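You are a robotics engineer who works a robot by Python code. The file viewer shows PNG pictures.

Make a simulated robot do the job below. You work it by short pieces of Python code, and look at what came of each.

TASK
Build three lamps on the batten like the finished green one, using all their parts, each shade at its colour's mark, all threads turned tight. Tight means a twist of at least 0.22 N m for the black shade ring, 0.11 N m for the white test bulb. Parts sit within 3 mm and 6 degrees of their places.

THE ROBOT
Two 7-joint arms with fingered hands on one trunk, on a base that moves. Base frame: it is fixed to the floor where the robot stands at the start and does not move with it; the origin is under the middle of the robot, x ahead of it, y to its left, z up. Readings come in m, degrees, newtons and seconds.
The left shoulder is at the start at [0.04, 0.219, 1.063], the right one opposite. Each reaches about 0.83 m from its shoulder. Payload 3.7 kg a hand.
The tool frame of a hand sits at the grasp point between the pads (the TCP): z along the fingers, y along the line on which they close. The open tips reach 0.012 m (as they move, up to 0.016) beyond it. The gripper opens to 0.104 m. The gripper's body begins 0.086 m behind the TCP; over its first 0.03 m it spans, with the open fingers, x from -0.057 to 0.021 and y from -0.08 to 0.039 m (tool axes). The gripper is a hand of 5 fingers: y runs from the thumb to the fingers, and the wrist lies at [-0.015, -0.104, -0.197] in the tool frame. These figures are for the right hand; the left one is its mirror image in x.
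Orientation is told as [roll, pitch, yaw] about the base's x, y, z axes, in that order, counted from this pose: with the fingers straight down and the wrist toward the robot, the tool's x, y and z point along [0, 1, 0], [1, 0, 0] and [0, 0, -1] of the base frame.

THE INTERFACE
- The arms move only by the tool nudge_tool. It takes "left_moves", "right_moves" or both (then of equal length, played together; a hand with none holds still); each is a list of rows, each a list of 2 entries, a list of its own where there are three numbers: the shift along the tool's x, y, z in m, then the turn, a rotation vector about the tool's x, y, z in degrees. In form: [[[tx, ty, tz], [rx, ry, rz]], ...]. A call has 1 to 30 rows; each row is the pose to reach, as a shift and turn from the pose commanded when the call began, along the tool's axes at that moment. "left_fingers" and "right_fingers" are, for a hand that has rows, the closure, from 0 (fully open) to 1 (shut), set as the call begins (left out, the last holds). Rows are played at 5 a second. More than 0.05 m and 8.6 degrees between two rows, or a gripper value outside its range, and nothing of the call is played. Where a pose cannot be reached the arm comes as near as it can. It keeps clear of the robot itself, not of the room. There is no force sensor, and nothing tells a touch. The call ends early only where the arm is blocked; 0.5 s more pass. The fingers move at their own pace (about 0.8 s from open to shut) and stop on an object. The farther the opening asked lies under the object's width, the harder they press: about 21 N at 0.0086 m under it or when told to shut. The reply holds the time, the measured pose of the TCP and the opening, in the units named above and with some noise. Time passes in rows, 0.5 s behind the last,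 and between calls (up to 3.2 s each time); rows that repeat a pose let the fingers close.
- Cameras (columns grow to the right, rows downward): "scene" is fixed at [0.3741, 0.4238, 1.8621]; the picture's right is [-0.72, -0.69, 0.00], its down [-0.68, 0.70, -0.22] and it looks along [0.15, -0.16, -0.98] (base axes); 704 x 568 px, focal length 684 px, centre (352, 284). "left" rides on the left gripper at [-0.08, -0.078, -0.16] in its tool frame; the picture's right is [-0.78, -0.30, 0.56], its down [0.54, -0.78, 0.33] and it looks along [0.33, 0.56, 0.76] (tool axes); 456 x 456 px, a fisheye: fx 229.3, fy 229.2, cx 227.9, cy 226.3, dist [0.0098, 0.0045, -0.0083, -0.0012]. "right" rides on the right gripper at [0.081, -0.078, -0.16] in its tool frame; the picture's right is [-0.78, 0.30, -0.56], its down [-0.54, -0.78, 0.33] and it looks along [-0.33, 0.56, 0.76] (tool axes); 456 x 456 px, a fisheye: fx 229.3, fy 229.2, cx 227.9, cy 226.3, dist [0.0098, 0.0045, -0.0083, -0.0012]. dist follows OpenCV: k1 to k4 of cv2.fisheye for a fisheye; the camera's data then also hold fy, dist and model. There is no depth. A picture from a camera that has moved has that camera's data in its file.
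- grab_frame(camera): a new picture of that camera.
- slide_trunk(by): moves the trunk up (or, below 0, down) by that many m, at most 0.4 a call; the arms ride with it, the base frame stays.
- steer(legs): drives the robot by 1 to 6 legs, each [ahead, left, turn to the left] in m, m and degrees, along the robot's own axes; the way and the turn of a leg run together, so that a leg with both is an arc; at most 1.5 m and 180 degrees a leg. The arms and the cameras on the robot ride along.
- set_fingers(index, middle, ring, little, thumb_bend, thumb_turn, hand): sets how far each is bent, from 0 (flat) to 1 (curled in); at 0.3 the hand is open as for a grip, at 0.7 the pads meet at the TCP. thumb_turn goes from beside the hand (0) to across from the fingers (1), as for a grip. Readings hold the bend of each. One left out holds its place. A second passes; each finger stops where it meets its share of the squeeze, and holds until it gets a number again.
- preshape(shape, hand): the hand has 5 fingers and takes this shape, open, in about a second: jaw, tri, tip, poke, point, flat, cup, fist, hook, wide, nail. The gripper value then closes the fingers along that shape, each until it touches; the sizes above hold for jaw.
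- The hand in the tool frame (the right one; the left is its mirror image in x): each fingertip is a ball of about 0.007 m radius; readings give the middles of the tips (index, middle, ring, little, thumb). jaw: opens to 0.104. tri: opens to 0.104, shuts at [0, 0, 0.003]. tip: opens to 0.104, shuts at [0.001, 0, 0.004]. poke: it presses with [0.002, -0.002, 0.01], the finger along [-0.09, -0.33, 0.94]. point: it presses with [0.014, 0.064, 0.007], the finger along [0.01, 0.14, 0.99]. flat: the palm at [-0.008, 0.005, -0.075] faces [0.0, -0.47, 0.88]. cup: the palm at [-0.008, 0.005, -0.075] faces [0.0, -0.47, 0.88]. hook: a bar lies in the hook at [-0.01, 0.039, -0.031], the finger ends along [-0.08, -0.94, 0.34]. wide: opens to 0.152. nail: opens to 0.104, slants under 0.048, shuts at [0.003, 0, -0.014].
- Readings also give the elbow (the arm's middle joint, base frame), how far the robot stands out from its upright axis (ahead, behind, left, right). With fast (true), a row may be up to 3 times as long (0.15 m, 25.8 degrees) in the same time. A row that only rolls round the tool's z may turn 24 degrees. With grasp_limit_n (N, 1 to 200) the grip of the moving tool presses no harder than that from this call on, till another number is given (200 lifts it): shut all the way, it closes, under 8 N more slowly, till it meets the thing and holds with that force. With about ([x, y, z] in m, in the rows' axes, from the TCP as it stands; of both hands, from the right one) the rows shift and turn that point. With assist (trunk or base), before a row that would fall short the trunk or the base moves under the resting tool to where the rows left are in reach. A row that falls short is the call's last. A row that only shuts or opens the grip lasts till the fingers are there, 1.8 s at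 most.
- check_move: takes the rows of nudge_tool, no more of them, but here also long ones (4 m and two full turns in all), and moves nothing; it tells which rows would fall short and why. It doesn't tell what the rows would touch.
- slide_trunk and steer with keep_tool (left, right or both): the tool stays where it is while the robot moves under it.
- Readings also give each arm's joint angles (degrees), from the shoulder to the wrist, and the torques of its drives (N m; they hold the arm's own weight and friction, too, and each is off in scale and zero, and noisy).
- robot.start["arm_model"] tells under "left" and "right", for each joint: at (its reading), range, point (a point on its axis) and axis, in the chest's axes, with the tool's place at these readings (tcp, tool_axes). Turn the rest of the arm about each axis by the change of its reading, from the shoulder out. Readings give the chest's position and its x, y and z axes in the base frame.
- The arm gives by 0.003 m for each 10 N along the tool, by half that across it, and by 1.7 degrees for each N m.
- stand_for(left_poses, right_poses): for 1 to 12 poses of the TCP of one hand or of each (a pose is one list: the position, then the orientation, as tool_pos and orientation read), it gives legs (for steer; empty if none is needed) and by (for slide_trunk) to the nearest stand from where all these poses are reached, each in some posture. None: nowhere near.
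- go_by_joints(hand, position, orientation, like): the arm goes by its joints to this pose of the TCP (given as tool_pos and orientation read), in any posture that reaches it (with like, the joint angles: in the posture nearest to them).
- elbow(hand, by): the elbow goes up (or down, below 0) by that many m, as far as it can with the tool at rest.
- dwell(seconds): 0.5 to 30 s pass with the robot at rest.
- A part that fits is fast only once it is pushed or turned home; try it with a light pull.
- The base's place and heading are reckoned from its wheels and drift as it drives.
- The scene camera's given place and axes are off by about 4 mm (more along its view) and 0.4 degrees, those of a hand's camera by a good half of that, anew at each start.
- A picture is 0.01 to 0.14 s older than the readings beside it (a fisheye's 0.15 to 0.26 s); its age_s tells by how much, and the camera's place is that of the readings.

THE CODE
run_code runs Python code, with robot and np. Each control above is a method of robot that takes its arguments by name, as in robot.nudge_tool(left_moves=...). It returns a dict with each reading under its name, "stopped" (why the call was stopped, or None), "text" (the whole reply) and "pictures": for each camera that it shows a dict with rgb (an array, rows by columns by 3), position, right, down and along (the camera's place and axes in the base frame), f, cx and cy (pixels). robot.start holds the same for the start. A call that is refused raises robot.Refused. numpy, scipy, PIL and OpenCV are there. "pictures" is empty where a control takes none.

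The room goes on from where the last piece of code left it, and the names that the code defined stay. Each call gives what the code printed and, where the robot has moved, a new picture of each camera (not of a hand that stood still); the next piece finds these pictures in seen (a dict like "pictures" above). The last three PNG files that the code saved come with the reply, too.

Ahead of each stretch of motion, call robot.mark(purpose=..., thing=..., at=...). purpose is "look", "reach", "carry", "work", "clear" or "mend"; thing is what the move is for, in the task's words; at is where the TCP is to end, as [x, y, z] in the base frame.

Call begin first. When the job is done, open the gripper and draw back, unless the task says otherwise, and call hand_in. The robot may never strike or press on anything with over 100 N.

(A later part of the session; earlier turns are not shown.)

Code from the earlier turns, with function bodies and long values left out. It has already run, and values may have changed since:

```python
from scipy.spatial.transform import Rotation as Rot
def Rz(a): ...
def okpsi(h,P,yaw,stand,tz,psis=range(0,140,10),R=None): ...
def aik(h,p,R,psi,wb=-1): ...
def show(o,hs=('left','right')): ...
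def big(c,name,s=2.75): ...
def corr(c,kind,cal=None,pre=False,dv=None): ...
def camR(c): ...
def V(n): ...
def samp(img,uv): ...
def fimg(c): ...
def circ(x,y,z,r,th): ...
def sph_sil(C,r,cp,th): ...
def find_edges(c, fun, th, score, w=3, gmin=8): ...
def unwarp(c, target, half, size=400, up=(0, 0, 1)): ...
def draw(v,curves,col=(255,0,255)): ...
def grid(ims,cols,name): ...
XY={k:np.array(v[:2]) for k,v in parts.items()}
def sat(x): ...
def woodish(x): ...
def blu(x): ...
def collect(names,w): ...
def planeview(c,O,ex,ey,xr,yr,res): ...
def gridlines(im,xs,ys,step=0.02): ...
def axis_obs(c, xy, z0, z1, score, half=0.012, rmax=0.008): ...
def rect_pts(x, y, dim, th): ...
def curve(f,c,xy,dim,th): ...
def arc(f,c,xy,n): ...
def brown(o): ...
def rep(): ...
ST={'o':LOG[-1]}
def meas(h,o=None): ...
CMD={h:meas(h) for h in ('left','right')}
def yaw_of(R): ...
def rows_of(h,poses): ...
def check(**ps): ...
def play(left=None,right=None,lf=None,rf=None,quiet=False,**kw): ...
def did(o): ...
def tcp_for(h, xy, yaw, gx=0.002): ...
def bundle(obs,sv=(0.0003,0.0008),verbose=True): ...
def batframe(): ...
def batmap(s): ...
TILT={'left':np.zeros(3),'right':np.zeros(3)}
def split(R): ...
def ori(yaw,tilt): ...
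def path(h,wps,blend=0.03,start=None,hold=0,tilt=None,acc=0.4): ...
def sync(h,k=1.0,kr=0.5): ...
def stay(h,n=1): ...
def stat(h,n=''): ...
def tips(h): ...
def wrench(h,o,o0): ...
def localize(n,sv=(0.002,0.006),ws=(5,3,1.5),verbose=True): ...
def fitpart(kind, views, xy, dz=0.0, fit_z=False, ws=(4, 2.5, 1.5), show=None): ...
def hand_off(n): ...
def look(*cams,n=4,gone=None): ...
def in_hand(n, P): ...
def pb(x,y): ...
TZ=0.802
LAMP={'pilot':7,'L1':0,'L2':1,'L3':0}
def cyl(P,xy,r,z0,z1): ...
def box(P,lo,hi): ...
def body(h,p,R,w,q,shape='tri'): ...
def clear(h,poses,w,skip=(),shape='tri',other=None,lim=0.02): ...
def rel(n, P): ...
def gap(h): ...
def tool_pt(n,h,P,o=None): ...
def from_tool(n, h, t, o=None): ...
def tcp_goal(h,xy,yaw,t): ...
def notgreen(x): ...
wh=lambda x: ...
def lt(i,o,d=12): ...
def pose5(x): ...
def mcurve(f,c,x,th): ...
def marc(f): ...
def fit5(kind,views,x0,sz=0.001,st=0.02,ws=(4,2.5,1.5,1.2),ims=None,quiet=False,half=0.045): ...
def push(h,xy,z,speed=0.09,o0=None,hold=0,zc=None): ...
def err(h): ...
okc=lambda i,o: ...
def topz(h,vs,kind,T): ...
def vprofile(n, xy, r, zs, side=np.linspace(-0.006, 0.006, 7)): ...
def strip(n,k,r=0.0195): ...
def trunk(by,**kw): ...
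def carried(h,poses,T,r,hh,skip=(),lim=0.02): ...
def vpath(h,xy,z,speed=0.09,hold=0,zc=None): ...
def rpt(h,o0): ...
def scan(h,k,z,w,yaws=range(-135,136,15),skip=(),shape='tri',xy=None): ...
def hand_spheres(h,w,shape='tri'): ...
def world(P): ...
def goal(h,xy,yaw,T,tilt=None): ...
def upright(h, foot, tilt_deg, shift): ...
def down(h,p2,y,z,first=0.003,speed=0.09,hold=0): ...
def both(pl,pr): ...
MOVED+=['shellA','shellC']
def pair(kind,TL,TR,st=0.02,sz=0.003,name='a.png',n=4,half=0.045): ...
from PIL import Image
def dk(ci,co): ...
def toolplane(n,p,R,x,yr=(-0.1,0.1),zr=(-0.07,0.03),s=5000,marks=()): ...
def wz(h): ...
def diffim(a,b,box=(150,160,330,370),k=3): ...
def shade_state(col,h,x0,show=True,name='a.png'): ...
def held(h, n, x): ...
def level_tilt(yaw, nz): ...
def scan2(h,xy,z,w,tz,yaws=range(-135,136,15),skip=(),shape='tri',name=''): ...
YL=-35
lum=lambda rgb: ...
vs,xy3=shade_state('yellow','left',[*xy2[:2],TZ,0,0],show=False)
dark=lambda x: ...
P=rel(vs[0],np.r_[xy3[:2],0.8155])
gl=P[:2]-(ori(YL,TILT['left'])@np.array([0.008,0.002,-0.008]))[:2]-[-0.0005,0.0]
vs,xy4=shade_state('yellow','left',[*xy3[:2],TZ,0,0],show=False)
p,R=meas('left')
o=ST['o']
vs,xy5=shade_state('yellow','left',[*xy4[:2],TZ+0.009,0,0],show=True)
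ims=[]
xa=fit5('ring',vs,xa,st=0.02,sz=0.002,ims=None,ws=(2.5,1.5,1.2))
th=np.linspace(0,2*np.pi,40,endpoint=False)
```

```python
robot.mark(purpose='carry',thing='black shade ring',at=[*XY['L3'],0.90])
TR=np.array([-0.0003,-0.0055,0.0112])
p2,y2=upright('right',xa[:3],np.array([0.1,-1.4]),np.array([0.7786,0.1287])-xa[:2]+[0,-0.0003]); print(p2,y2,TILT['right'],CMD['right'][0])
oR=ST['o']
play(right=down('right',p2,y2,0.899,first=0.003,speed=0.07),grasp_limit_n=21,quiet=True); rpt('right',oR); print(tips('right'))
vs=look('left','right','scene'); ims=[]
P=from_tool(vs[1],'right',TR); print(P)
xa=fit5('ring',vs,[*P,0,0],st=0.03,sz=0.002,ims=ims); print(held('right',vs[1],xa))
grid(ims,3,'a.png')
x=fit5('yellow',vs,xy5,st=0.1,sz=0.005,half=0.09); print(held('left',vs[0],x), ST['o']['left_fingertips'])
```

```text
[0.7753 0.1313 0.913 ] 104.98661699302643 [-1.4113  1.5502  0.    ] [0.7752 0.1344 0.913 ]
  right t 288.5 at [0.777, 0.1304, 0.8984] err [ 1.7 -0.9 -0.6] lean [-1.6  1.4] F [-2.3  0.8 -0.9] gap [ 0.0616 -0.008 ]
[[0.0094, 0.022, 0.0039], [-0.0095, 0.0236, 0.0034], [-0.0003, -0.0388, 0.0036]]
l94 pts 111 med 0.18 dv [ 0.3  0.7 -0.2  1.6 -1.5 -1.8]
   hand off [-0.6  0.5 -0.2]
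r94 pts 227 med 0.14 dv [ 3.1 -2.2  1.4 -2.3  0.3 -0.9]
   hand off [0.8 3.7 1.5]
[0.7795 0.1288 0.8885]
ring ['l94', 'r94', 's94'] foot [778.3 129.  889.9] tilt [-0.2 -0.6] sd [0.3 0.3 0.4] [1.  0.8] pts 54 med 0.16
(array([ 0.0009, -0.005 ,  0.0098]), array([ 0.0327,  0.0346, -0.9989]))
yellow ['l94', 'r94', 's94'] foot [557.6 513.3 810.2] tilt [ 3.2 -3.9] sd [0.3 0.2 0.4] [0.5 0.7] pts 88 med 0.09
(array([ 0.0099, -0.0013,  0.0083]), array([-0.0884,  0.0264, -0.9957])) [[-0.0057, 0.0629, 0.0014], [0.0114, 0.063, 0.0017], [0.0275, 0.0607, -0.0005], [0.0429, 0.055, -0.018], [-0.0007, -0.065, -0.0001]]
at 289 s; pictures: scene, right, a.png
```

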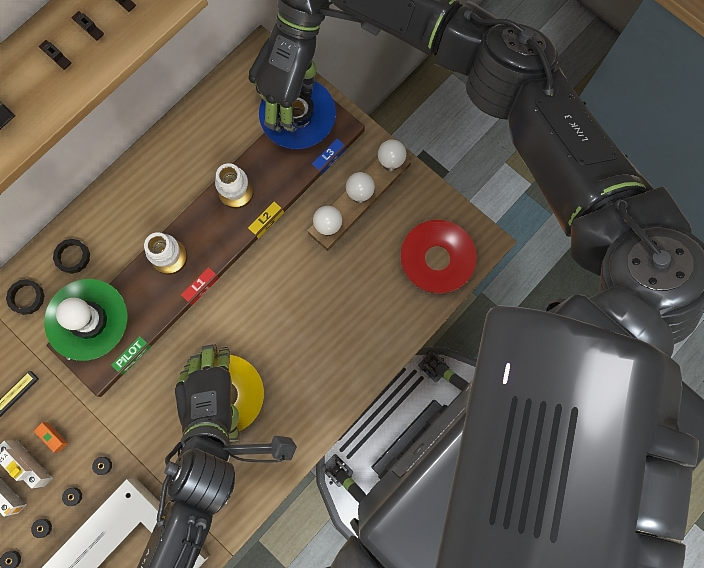

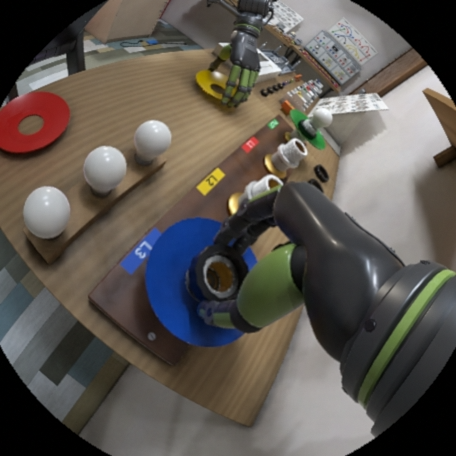

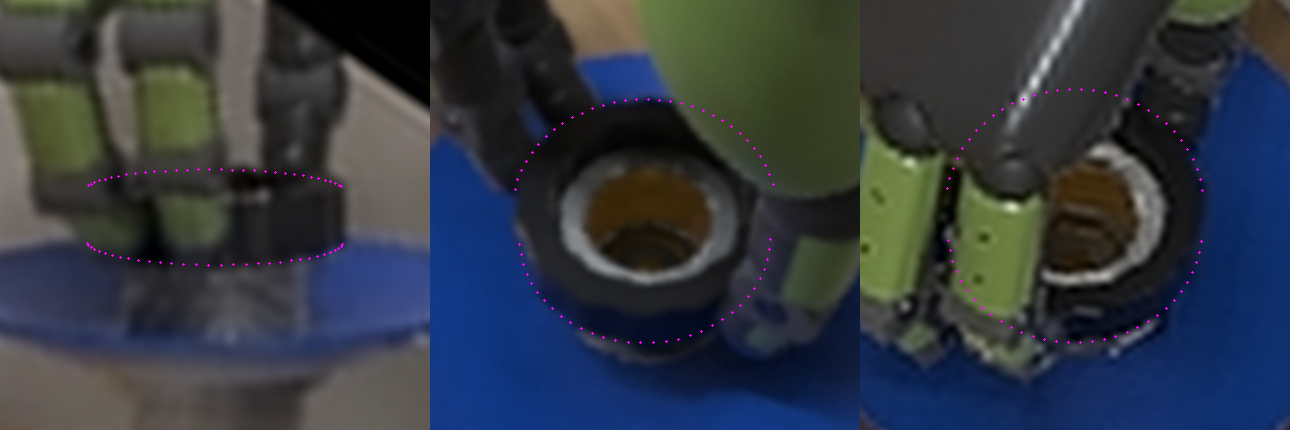

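```python
TR=np.array([0.0003,-0.0055,0.0102])
gr=CMD['right'][0][:2]+[-0.0003,0.0003]
play(right=vpath('right',gr,0.887,0.07),quiet=True); rpt('right',oR); print(tips('right'))
vs=look('left','right','scene'); ims=[]
P=from_tool(vs[1],'right',TR); print(P)
xa=fit5('ring',vs,[*P,0,0],st=0.03,sz=0.002,ims=ims); print(held('right',vs[1],xa))
grid(ims,3,'a.png')
x=fit5('yellow',vs,x,st=0.1,sz=0.005,half=0.09); print(held('left',vs[0],x), ST['o']['left_fingertips'])
```

```text
right t 290.0 at [0.7751, 0.1313, 0.8914] err [ 0.1 -0.3  4.4] lean [-1.6  1.5] F [-4.5  0.3  3.2] gap [ 0.0616 -0.008 ]
[[0.0094, 0.022, 0.0039], [-0.009, 0.0235, 0.0037], [-0.0003, -0.0388, 0.0036]]
l95 pts 114 med 0.16 dv [ 0.3  1.  -0.4  2.7 -2.  -1. ]
   hand off [-0.8  0.7 -0.3]
r95 pts 225 med 0.15 dv [ 2.5 -1.9  0.7 -3.   0.5 -1.1]
   hand off [0.5 2.8 1.5]
[0.7769 0.1285 0.8826]
ring ['l95', 'r95', 's95'] foot [778.3 129.3 880.8] tilt [ 0.7 -0.6] sd [0.4 0.4 0.5] [1.3 1.2] pts 44 med 0.21
(array([-0.0013, -0.0051,  0.0119]), array([ 0.0396,  0.0194, -0.999 ]))
yellow ['l95', 'r95', 's95'] foot [557.2 513.8 810.4] tilt [ 5.  -4.3] sd [0.2 0.1 0.4] [0.3 0.7] pts 99 med 0.08
(array([ 0.0099, -0.0017,  0.0081]), array([-0.1175,  0.0385, -0.9923])) [[-0.0057, 0.0629, 0.0014], [0.0114, 0.063, 0.0017], [0.0275, 0.0607, -0.0005], [0.0429, 0.055, -0.018], [-0.0023, -0.0641, -0.0002]]
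at 290 s; pictures: scene, right, a.png
```

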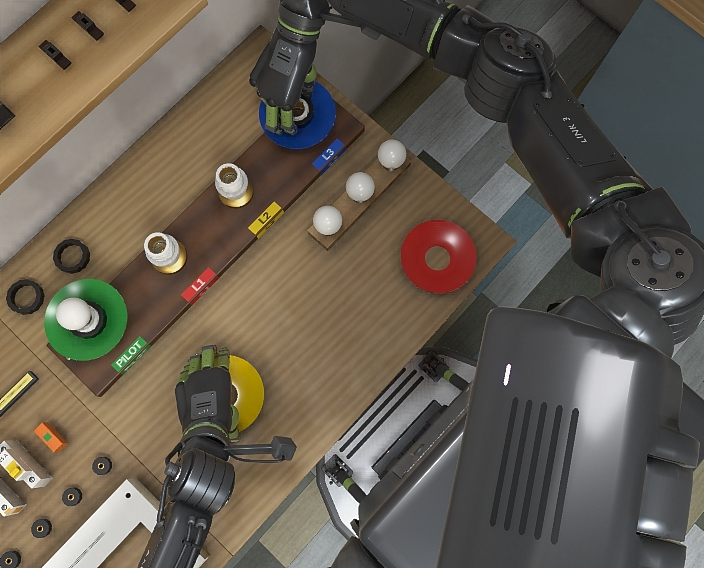

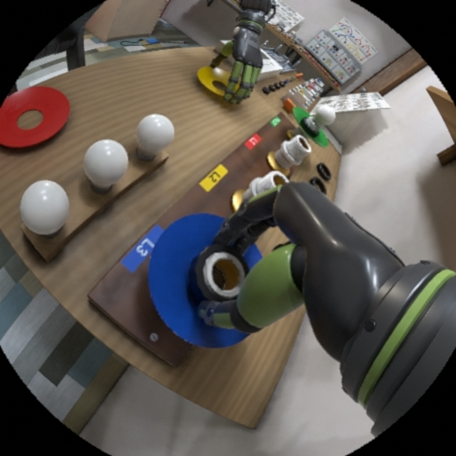

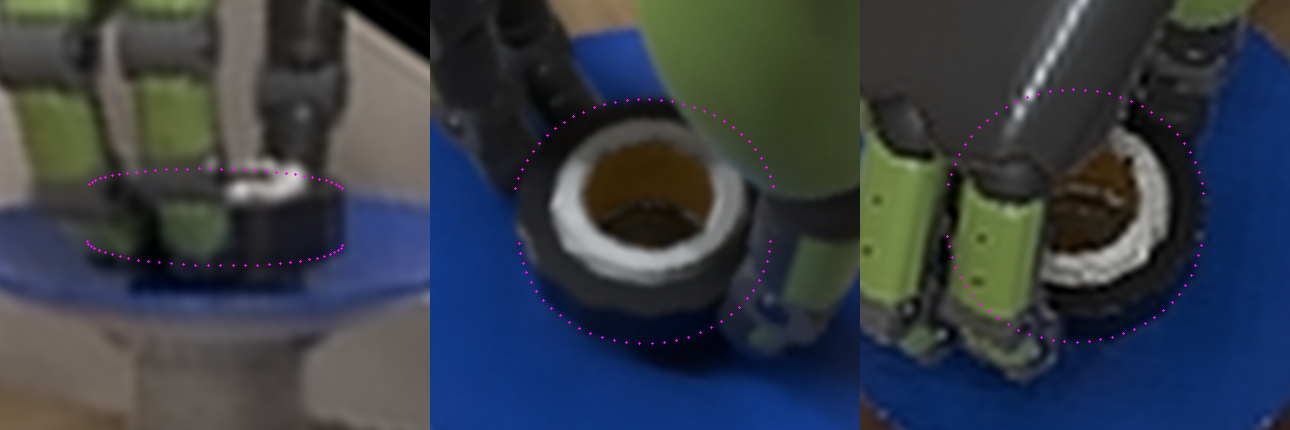

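```python
def spin(h,dyaw,T,dz=0.0,step=8.0,c=None,start=None,ease=True):
    # poses that turn the hand about the upright axis through the tool point T (or through c)
    p,R=start or CMD[h]; c=(p+R@T) if c is None else np.r_[c[:2],0]; n=max(1,int(np.ceil(abs(dyaw)/step)))
    w=np.ones(n)
    if ease and n>3:
        n+=1; w=np.ones(n); w[0]=w[-1]=0.5
    f=np.cumsum(w)/w.sum(); out=[]
    for a in f:
        Q=Rot.from_euler('z',a*dyaw,degrees=True).as_matrix(); q=c+Q@(p-c); q[2]=p[2]+a*dz; out.append((q,Q@R))
    return out
TR=np.array([-0.0005,-0.0053,0.011])
pr=spin('right',-165,TR,dz=-0.0015)
clear('right',pr,0.05,lim=0.05,skip=('L3',)); print(check(right=pr)[:100])
```

```text
right 22 rows; near: {} ik 0.0 q [57, 26, -65, 85, 23, -106, 104]
every row is in reach
right fingertips at the last pose, as now bent (base frame): [[0.798, 0.108, 0
at 290 s; pictures: scene
```

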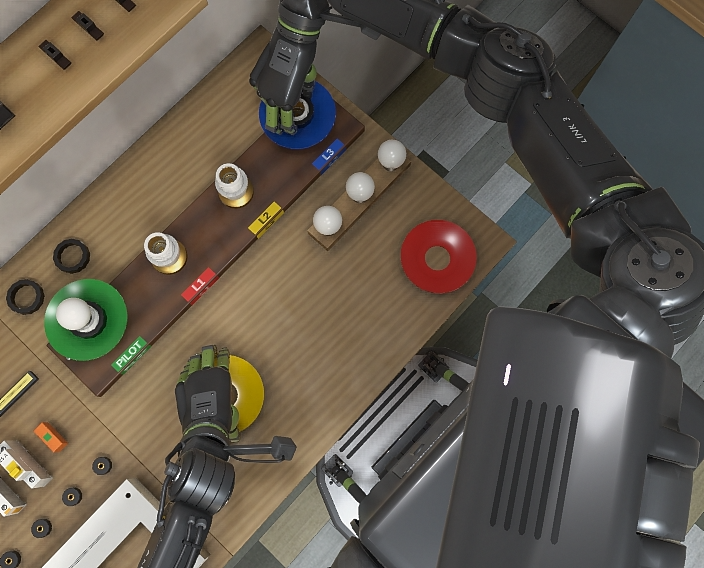

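```python
robot.mark(purpose='work',thing='black shade ring',at=[*XY['L3'],0.888])
play(right=pr); rpt('right',oR); print(tips('right'))
vs=look('left','right','scene'); ims=[]
P=from_tool(vs[1],'right',TR); print(P)
xa=fit5('ring',vs,[*P,0,0],st=0.02,sz=0.002,ims=ims); print(held('right',vs[1],xa))
x=fit5('yellow',vs,x,st=0.1,sz=0.005,half=0.09,ims=ims,ws=(6,4,2.5,1.5,1.2)); print(held('left',vs[0],x), ST['o']['left_fingertips'])
grid(ims,3,'a.png')
Image.fromarray(np.vstack([diffim('l94','l95',box=(140,170,320,380)),diffim('l95',vs[0],box=(140,170,320,380))])).save('b.png')
```

```text
t 294.7 rows 22 right [0.7823, 0.1225, 0.8892] yaw -59.9 lean [-1.8  1.9] err [ 3.1 -0.1  3.7] open 0.037 q [58, 27, -65, 86, 23, -106, 105] tq [11.28, 0.98, 3.02, 2.03, 0.93, -1.72, -0.34] chest z 1.2113
  right t 294.7 at [0.7823, 0.1225, 0.8892] err [ 3.1 -0.1  3.7] lean [-1.8  1.9] F [11.5 -0.1  4.6] gap [ 0.0598 -0.0064]
[[0.0089, 0.0229, 0.0043], [-0.0079, 0.024, 0.0042], [0.0012, -0.0363, 0.0033]]
l96 pts 112 med 0.16 dv [ 1.   0.5 -0.9  1.2 -1.8 -1.2]
   hand off [-1.5  0.  -0.1]
r96 pts 19 med 0.28 dv [ 2.4 -2.4  2.   7.9  2.8 -5.8]
   hand off [ 0.7 -3.8  0.7]
[0.7812 0.1216 0.8795]
ring ['l96', 'r96', 's96'] foot [783.2 119.  877.2] tilt [-0.1 -0.3] sd [0.6 0.7 0.7] [1.1 1.1] pts 20 med 0.22
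(array([-0.0002, -0.0022,  0.0134]), array([ 0.0289,  0.0275, -0.9992]))
yellow ['l96', 'r96', 's96'] foot [558.1 513.8 809.8] tilt [ 5.5 -4.8] sd [0.5 0.2 0.8] [0.8 1.4] pts 60 med 0.05
(array([0.0093, 0.0001, 0.0076]), array([-0.1303,  0.0373, -0.9908])) [[-0.0057, 0.0629, 0.0014], [0.0103, 0.0628, 0.0017], [0.0266, 0.0601, 0.0001], [0.0429, 0.055, -0.018], [0.0002, -0.0645, -0.0003]]
at 295 s; pictures: scene, right, a.png, b.png
```

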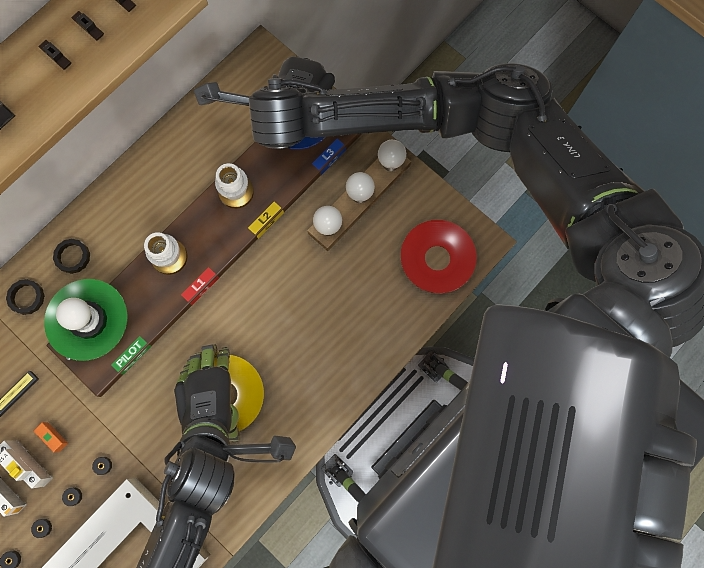

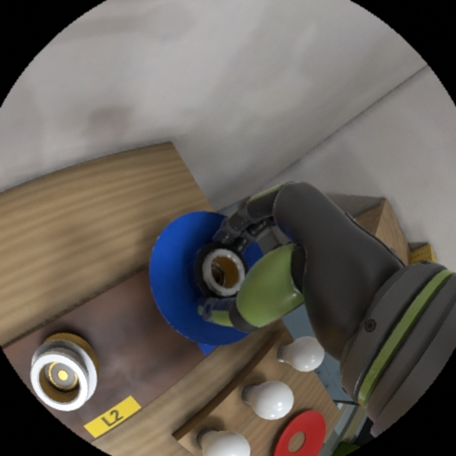

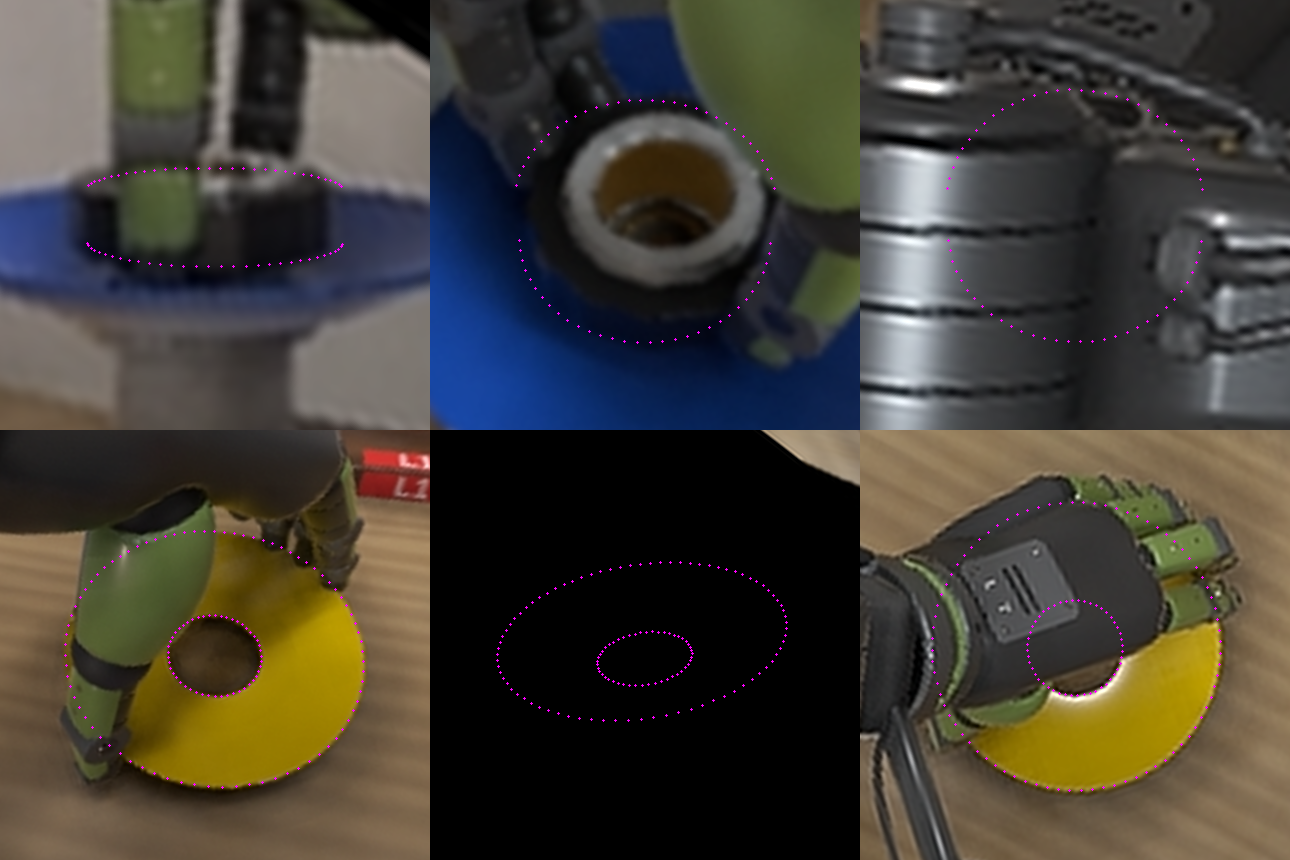

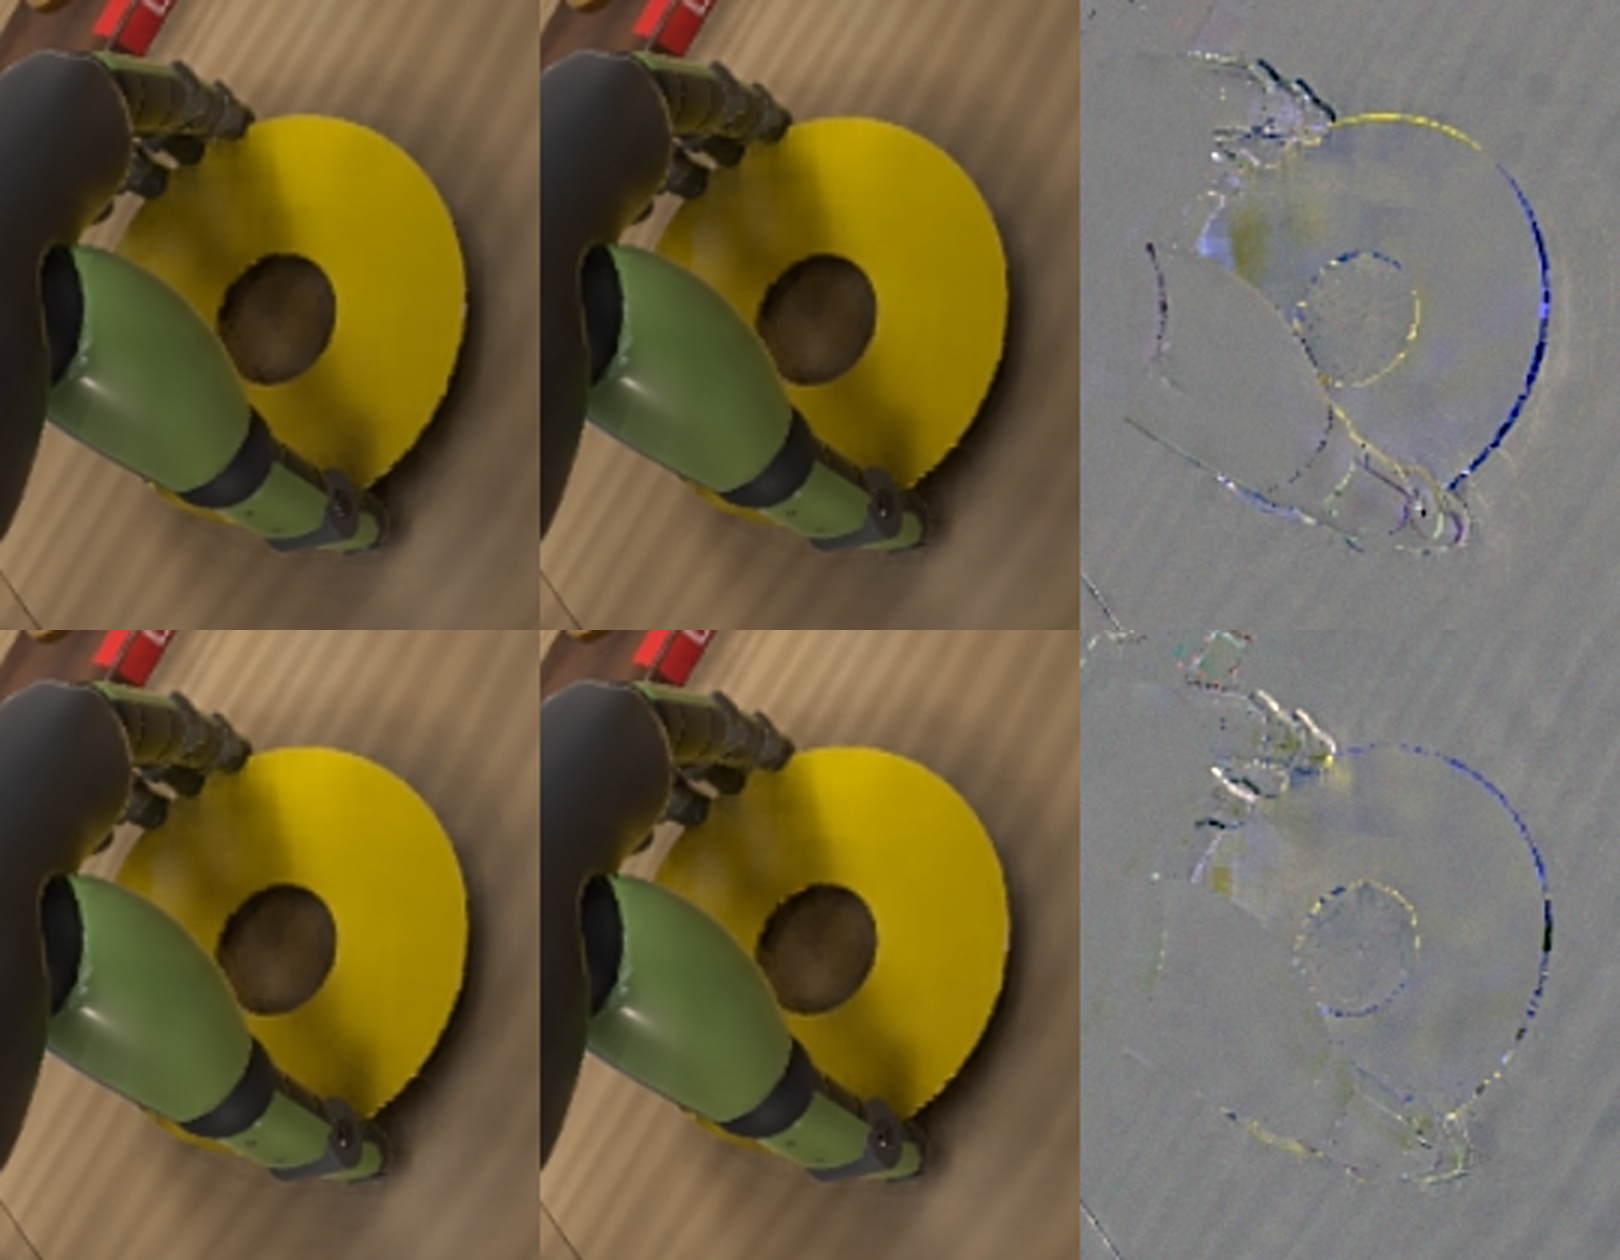

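```python
MOVED.append('yellow')
TL,NL=held('left',vs[0],x); TL=np.array([0.0096,-0.0008,0.0078]); NL=np.array([-0.13,0.037,-0.9908])
YL=-35; TILT['left']=level_tilt(YL,NL); print(TILT['left'])
gl=goal('left',XY['L2'],YL,TL); cl=CMD['left'][0]; zh=0.903-(ori(YL,TILT['left'])@TL)[2]
pl=path('left',[(cl[0]+0.03,cl[1]-0.03,0.915,YL,0.45,0.05),(gl[0]-0.03,gl[1]+0.015,0.925,YL,0.7,0.03),(*gl,zh,YL,0.3)],acc=0.2)
C3=np.array([0.779,0.1262])
def roll(h,y1,c,z1,step=22.0,start=None,first=None):
    # upright hand on the axis c: first row goes to the axis, the rest only roll
    p,R=start or CMD[h]; y0=split(R)[0]; out=[]
    if first is not None:
        y0=y0+np.sign(y1-y0)*6; out.append((np.r_[c,first],ori(y0,np.zeros(3)))); z0=first
    else: z0=p[2]
    n=max(1,int(np.ceil(abs(y1-y0)/step))); w=np.ones(n+1); w[-1]=0.5; w[0]=0.5 if first is None else 0.8
    f=np.cumsum(w)/w.sum()
    return out+[(np.r_[c,z0+a*(z1-z0)],ori(y0+a*(y1-y0),np.zeros(3))) for a in f]
pr=roll('right',110,C3,0.8895,first=0.8895)
print(len(pl),len(pr))
clear('left',pl,0.104,lim=0.05,shape='jaw',other=pr); carried('left',pl,TL,0.06,0.0135,lim=0.04)
clear('right',pr,0.07,lim=0.05,other=pl)
print(check(**both(pl,pr))[:100]); print(np.round(rows_of('right',pr)[2][0],5),np.round(rows_of('right',pr)[2][1],3))
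```

```text
[-2.1265 -7.4715  0.    ]
18 10
left 18 rows; near: {'L1': (33, 9, 9), 'L2': (16, 13, 6), 'L3': (48, 17, 0), 'other arm': (40, 17, 2)} ik 0.0 q [62, 13, -69, 80, 49, -60, 30]
  load near: {'L1': (31, 11), 'L2': (8, 17), 'L3': (34, 17)}
right 10 rows; near: {'L3': (-4, 0, 0)} ik 0.0 q [71, 26, -71, 40, 108, -90, -100]
every row is in reach
left fingertips at the last pose, as now bent (base frame): [[0.818, 0.227, 0.
[ 0.0017 -0.0031 -0.004 ] [  1.911  -0.97  -41.564]
at 295 s; pictures: scene
```

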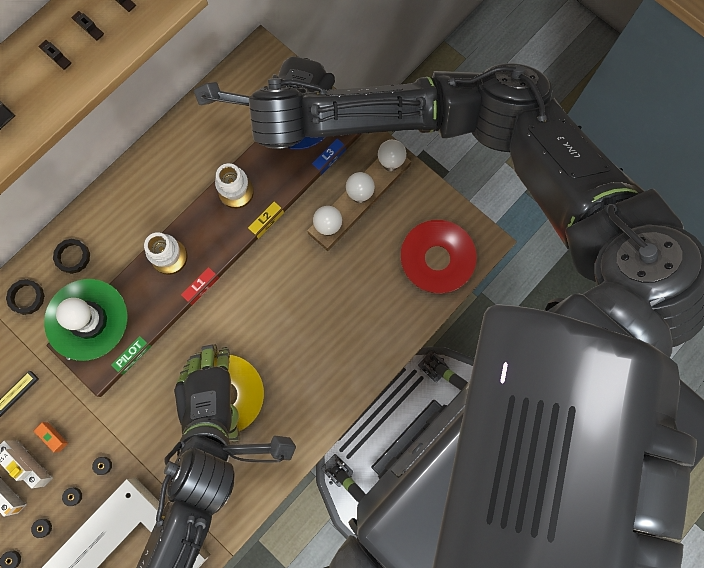

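```python
def rewind(h,y1,c,z,step=22.0,pre=3):
    p,R=CMD[h]; y0=split(R)[0]; pm=meas(h)[0]; a=(np.r_[p[:2],z],R)
    out=[a]*(pre-1)+[(np.r_[0.5*(p[:2]+c),z],ori(y0,split(R)[1]*0.5))]
    return out+roll(h,y1,c,z,step=step,start=out[-1],first=z)
pr=rewind('right',110,C3,0.8893)
robot.mark(purpose='carry',thing='yellow shade',at=[*gl,zh])
play(left=pl,right=pr,rf=0.365); o=ST['o']; print(o['left_fingertips'],tips('right'))
o=did(robot.dwell(seconds=0.5)); oR=o; oL=o
vs=look('left','right','scene'); ims=[]
P=from_tool(vs[0],'left',TL); print(P)
x=fit5('yellow',vs,[*P,0,0],st=0.05,sz=0.003,half=0.09,ims=ims,ws=(6,4,2.5,1.5,1.2)); print(held('left',vs[0],x))
s=fit5('shell',vs[:1],[*XY['L2'],0.8615,0,0],st=0.005,sz=0.0005,ims=ims,ws=(2.5,1.5,1.2))
xa=fit5('ring',vs[1:],[0.7786,0.1287,0.878,0,0],st=0.005,sz=0.003,ims=ims); print(held('right',vs[1],xa))
grid(ims,3,'a.png')
```

```text
t 299.3 rows 18 left [0.7702, 0.2672, 0.9123] yaw -35.0 lean [-2.1 -7.2] err [-0.6 -0.6  0.3] open 0.1103 q [62, 13, -69, 81, 49, -60, 30] tq [13.25, 0.39, 5.11, 3.43, -0.25, 0.86, 0.01] chest z 1.2105
t 299.3 rows 18 right [0.7795, 0.1245, 0.8882] yaw 109.7 lean [-0.2  0.1] err [ 0.5 -1.7 -1.1] open 0.0655 q [71, 27, -69, 41, 106, -90, -99] tq [17.73, 1.0, 3.69, 1.42, 0.69, -0.06, 0.03] chest z 1.2105
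[[-0.0072, 0.0634, 0.0007], [0.0112, 0.0637, 0.0021], [0.0281, 0.0599, 0.0004], [0.0429, 0.055, -0.018], [-0.001, -0.0631, 0.0001]] [[0.0083, 0.0402, 0.004], [-0.0099, 0.04, 0.0033], [-0.0003, -0.0406, 0.0034]]
l97 pts 114 med 0.15 dv [-0.1  0.5 -0.6  1.6 -0.6 -1.7]
   hand off [-0.4  0.6  0.3]
r97 pts 143 med 0.13 dv [ 3.4 -1.7  2.2 -0.3 -1.3 -3. ]
   hand off [1.1 4.2 0.8]
[0.7743 0.2748 0.9038]
yellow ['l97', 'r97', 's97'] foot [773.5 274.9 904.9] tilt [ 2.2 -0.4] sd [0.2 0.1 0.2] [0.3 0.5] pts 104 med 0.14
(array([ 0.009 , -0.0015,  0.0067]), array([-0.1597,  0.0523, -0.9858]))
shell ['l97'] foot [775.1 276.7 861.5] tilt [0. 0.] sd [0.4 0.2 0.5] [0.3 0.3] pts 41 med 0.15
ring ['r97', 's97'] foot [778.2 129.3 879.9] tilt [ 0. -0.] sd [0.4 0.4 0.6] [0.3 0.3] pts 34 med 0.26
(array([0.002 , 0.0014, 0.0089]), array([ 0.0022,  0.0034, -1.    ]))
at 300 s; pictures: scene, right, left, a.png
```

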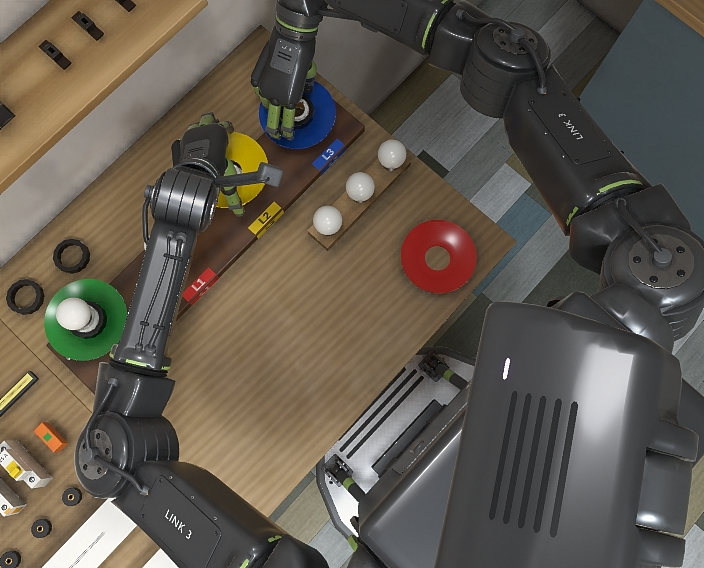

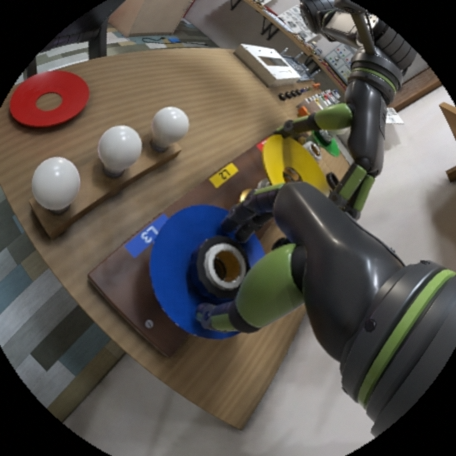

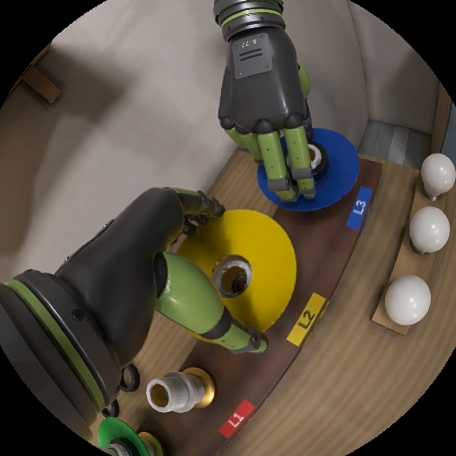

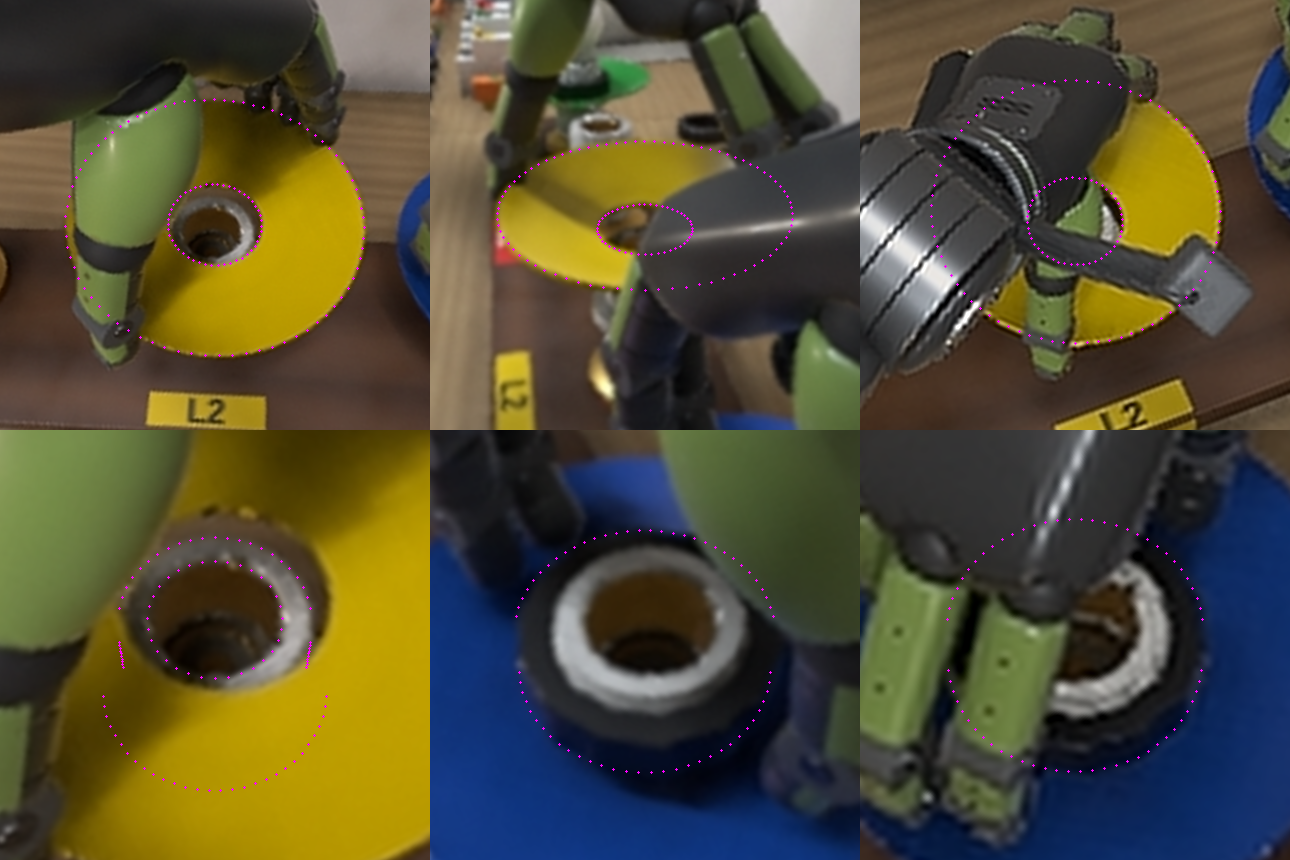

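```python
TL,NL=held('left',vs[0],x)
p2,y2=upright('left',x[:3],np.degrees(x[3:]),s[:2]-x[:2]+[0.0002,-0.0003]); print(p2,y2,TILT['left'],CMD['left'][0])
play(left=down('left',p2,y2,p2[2]-0.017,first=0.004,speed=0.07),quiet=True); rpt('left',oL); print(ST['o']['left_fingertips'])
vs=look('left','right','scene'); ims=[]
P=from_tool(vs[0],'left',TL); print(P)
x=fit5('yellow',vs,[*P,0,0],st=0.05,sz=0.003,half=0.09,ims=ims,ws=(6,4,2.5,1.5,1.2)); print(held('left',vs[0],x))
grid(ims,3,'a.png')
```

```text
[0.7727 0.2696 0.9123] -35.02198817130177 [-3.0329 -9.469   0.    ] [0.7708 0.2678 0.912 ]
  left t 301.5 at [0.7725, 0.271, 0.8961] err [-0.2  1.4  0.8] lean [-3.2 -9.1] F [ 1.9 -1.4  0.4] gap [ 0.126  -0.0001]
[[-0.006, 0.0621, 0.0007], [0.0112, 0.0637, 0.0021], [0.0281, 0.0599, 0.0004], [0.0429, 0.055, -0.018], [-0.001, -0.0631, 0.0001]]
l98 pts 83 med 0.14 dv [-1.3 -1.2 -2.1 -0.5 -0.3 -0.6]
   hand off [0.  0.1 2.8]
r98 pts 162 med 0.15 dv [ 3.4 -1.6  2.1 -0.8 -1.5 -2.7]
   hand off [1.2 4.1 0.8]
[0.7761 0.2783 0.8907]
yellow ['l98', 'r98', 's98'] foot [775.9 277.3 889.3] tilt [ 0.2 -0.2] sd [0.2 0.2 0.3] [0.3 0.5] pts 92 med 0.16
(array([ 0.0083, -0.0012,  0.0083]), array([-0.1633,  0.0551, -0.985 ]))
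at 302 s; pictures: scene, left, a.png
```

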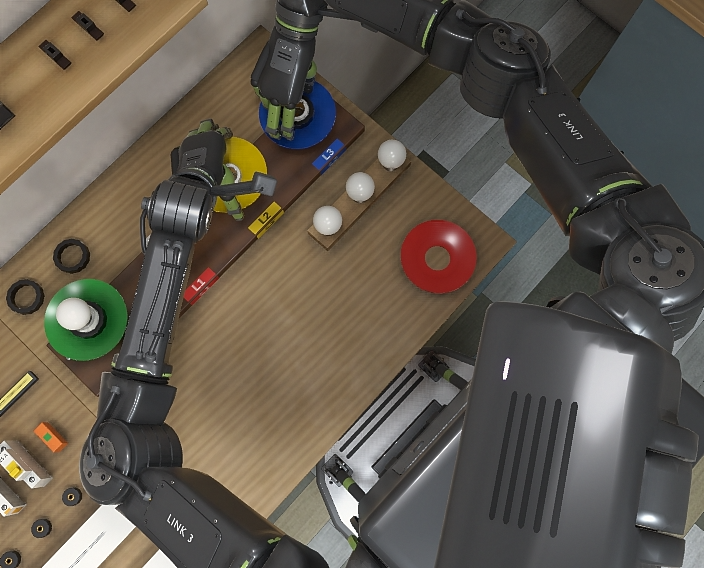

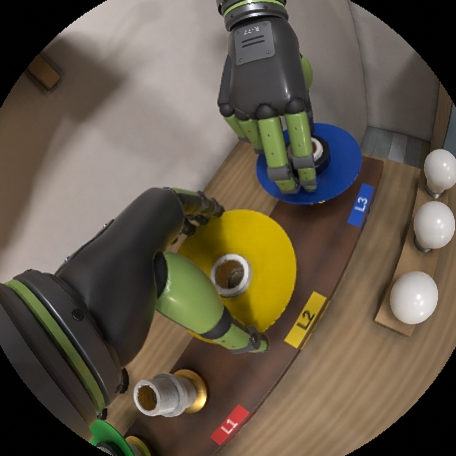

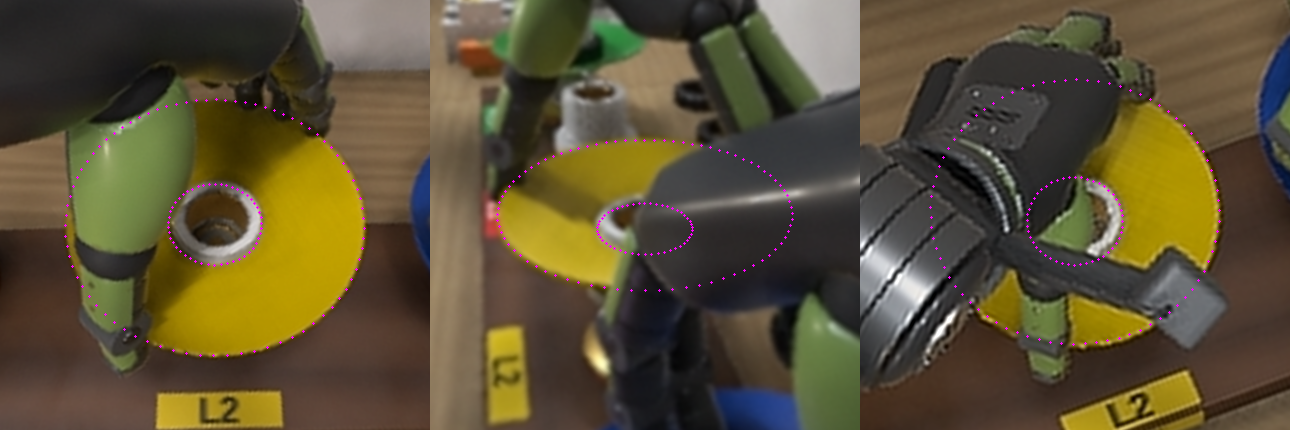

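```python
play(left=vpath('left',CMD['left'][0][:2]+[-0.0004,-0.0002],0.8738,0.12),quiet=True); rpt('left',oL)
vs=look('left','right'); ims=[]
x=fit5('yellow',vs,[*XY['L2'],0.8675,0,0],st=0.05,sz=0.003,half=0.09,ims=ims,ws=(4,2.5,1.5,1.2)); print(held('left',vs[0],x))
grid(ims,2,'a.png')
```

```text
left t 302.8 at [0.7717, 0.2703, 0.8773] err [-0.6  0.9  3.5] lean [-3.4 -9.3] F [2.  0.1 2.2] gap [0.1266 0.0002]
l99 pts 64 med 0.17 dv [-0.4 -1.1 -1.2 -1.7 -0.2  0.4]
   hand off [-0.1 -0.5  1.7]
r99 pts 127 med 0.1 dv [ 3.6 -1.6  2.3 -1.1 -1.9 -2.9]
   hand off [1.3 4.3 0.8]
yellow ['l99', 'r99'] foot [775.6 277.1 868.6] tilt [ 0.3 -0.4] sd [0.2 0.2 0.3] [0.3 0.5] pts 68 med 0.12
(array([ 0.0096, -0.0012,  0.0089]), array([-0.1699,  0.0572, -0.9838]))
at 303 s; pictures: scene, left, a.png
```

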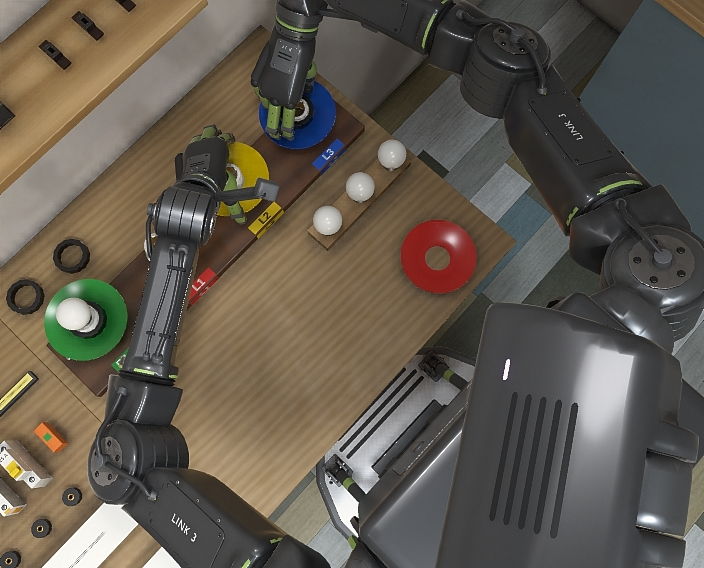

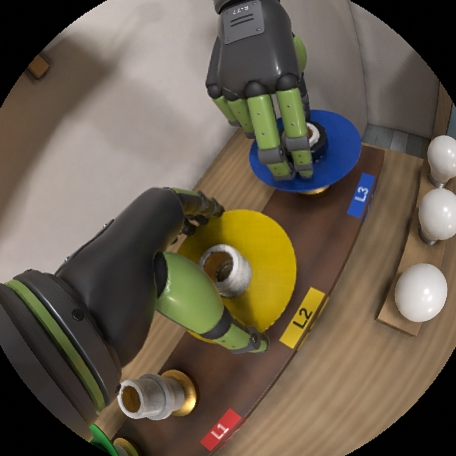

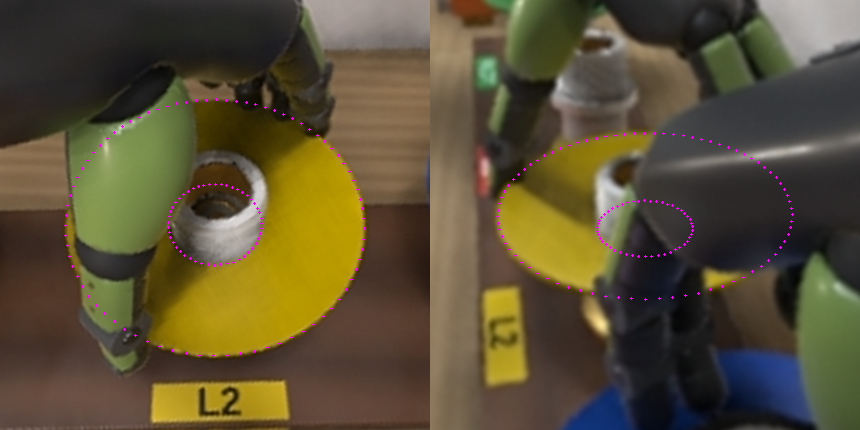

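```python
LAMP['L2']=5
robot.mark(purpose='clear',thing='yellow shade',at=[0.80,0.43,0.935])
o=play(left=stay('left'),right=stay('right'),lf=0.1,rf=1.0,grasp_limit_n=15,quiet=True); print(o['left_fingertips'],tips('right'),gap('right')); rpt('right',oR)
TILT['left']=np.array([-1.3,0,0]); cl=CMD['left'][0]
pl=path('left',[(cl[0],cl[1],0.93,YL,0.5,0.02),(0.785,0.43,0.935,15,0.9)])
clear('left',pl,0.104,shape='jaw',lim=0.05)
scan2('left',XY['ringB'],0.812,0.066,0.15,yaws=range(10,56,5),skip=('ringB',),name='ringB')
```

```text
[[-0.0064, 0.0753, -0.0085], [0.0111, 0.0748, -0.0072], [0.0274, 0.0756, -0.0098], [0.0442, 0.0719, -0.0312], [-0.001, -0.0763, -0.0088]] [[0.0092, 0.0301, 0.004], [-0.0096, 0.0301, 0.0042], [0.0, -0.0311, 0.0032]] (np.float64(0.0612), np.float64(-0.0005000000000000004))
  right t 304.3 at [0.7792, 0.1245, 0.8878] err [ 0.2 -1.7 -1.5] lean [-0.2  0.1] F [ 0.4 -0.1 -0.5] gap [ 0.0612 -0.0005]
left 12 rows; near: {'batten': (48, 0, 25), 'L1': (36, 11, 25), 'L2': (-9, 0, 25), 'L3': (41, 0, 0), 'other arm': (42, 2, 2)} ik 0.0 q [61, 24, -66, 95, 27, -92, 73]
left ringB tz 0.15 10:8(pilot,14) 15:10(wall,14) 20:12(wall,14) 25:15(wall,14) 30:17(wall,14) 35:19(wall,14) 40:20(wall,14) 45:21(pilot,14) 50:20(pilot,14) 55:18(ringC,14)
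at 304 s; pictures: scene, right, left
```

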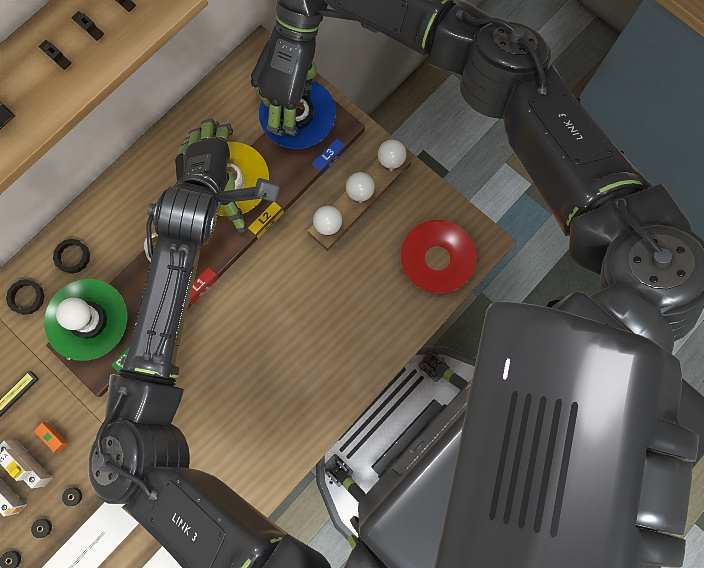

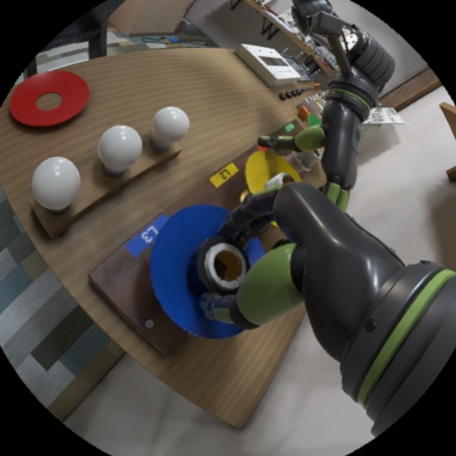

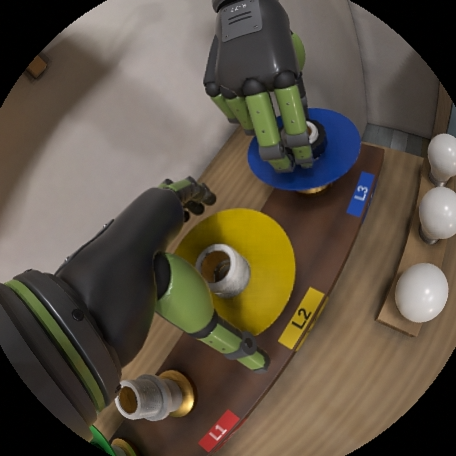

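```python
play(left=pl)
o=did(robot.preshape(shape='tri',hand='left'))
vs=look('left','scene'); ims=[]
xb=fitpart('ringB',vs,XY['ringB'],show=ims); xc=fitpart('ringC',vs,XY['ringC'],show=ims); XY['ringB']=xb[:2]; XY['ringC']=xc[:2]
x=fit5('yellow',vs,[*XY['L2'],0.8675,0,0],st=0.05,sz=0.003,half=0.09,ims=ims,ws=(4,2.5,1.5,1.2))
grid(ims,3,'a.png')
YL=38; gl=goal('left',XY['ringB'],YL,np.array([0.0,0.001,0.008]))
pl=path('left',[(gl[0]-0.025,gl[1]-0.035,0.90,32,0.7,0.03),(*gl,0.85,YL,0.4,0.012),(*gl,0.8115,YL,0.2)])
pr=roll('right',-65,C3,CMD['right'][0][2]-0.0015,step=18)
clear('left',pl,0.066,lim=0.04,other=pr); clear('left',pl[:3],0.1,lim=0.04,other=pr); clear('right',pr,0.05,lim=0.04,other=pl,skip=('L3',)); print(check(**both(pl,pr))[:100])
```

```text
t 307.2 rows 12 left [0.7834, 0.4308, 0.9356] yaw 14.8 lean [-1.4 -0.2] err [-1.6  0.8  0.6] open 0.1406 q [62, 24, -66, 95, 27, -92, 73] tq [13.13, 1.18, 4.66, 2.48, -0.81, 0.13, -0.05] chest z 1.2108
l100 pts 58 med 0.13 dv [-0.2 -1.2  2.9 -2.8 -1.5 -0.7]
   hand off [ 2.4  1.2 -1.6]
ringB ['l100', 's100'] [890.8 531.2   0. ] pts 73 med 0.15
ringC ['l100', 's100'] [892.6 625.5  -0. ] pts 49 med 0.17
yellow ['l100', 's100'] foot [775.4 276.8 867.3] tilt [ 0.3 -0.3] sd [0.3 0.2 0.6] [0.6 0.6] pts 129 med 0.13
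left 13 rows; near: {'wall': (21, 9, 1), 'shelf': (37, 4, 15), 'batten': (35, 12, 18), 'ringB': (6, 11, 3), 'ringC': (32, 12, 4), 'pilot': (22, 12, 10), 'L1': (12, 2, 19)} ik 0.0 q [60, 13, -66, 47, 20, -69, 78]
left 3 rows; near: {'L1': (9, 2, 19)} ik 0.0 q [62, 22, -66, 82, 25, -88, 75]
right 11 rows; near: {} ik 0.0 q [61, 25, -69, 82, 28, -109, 109]
every row is in reach
left fingertips at the last pose, as now bent (base frame): [[0.941, 0.559, 0.
at 308 s; pictures: scene, left, a.png
```

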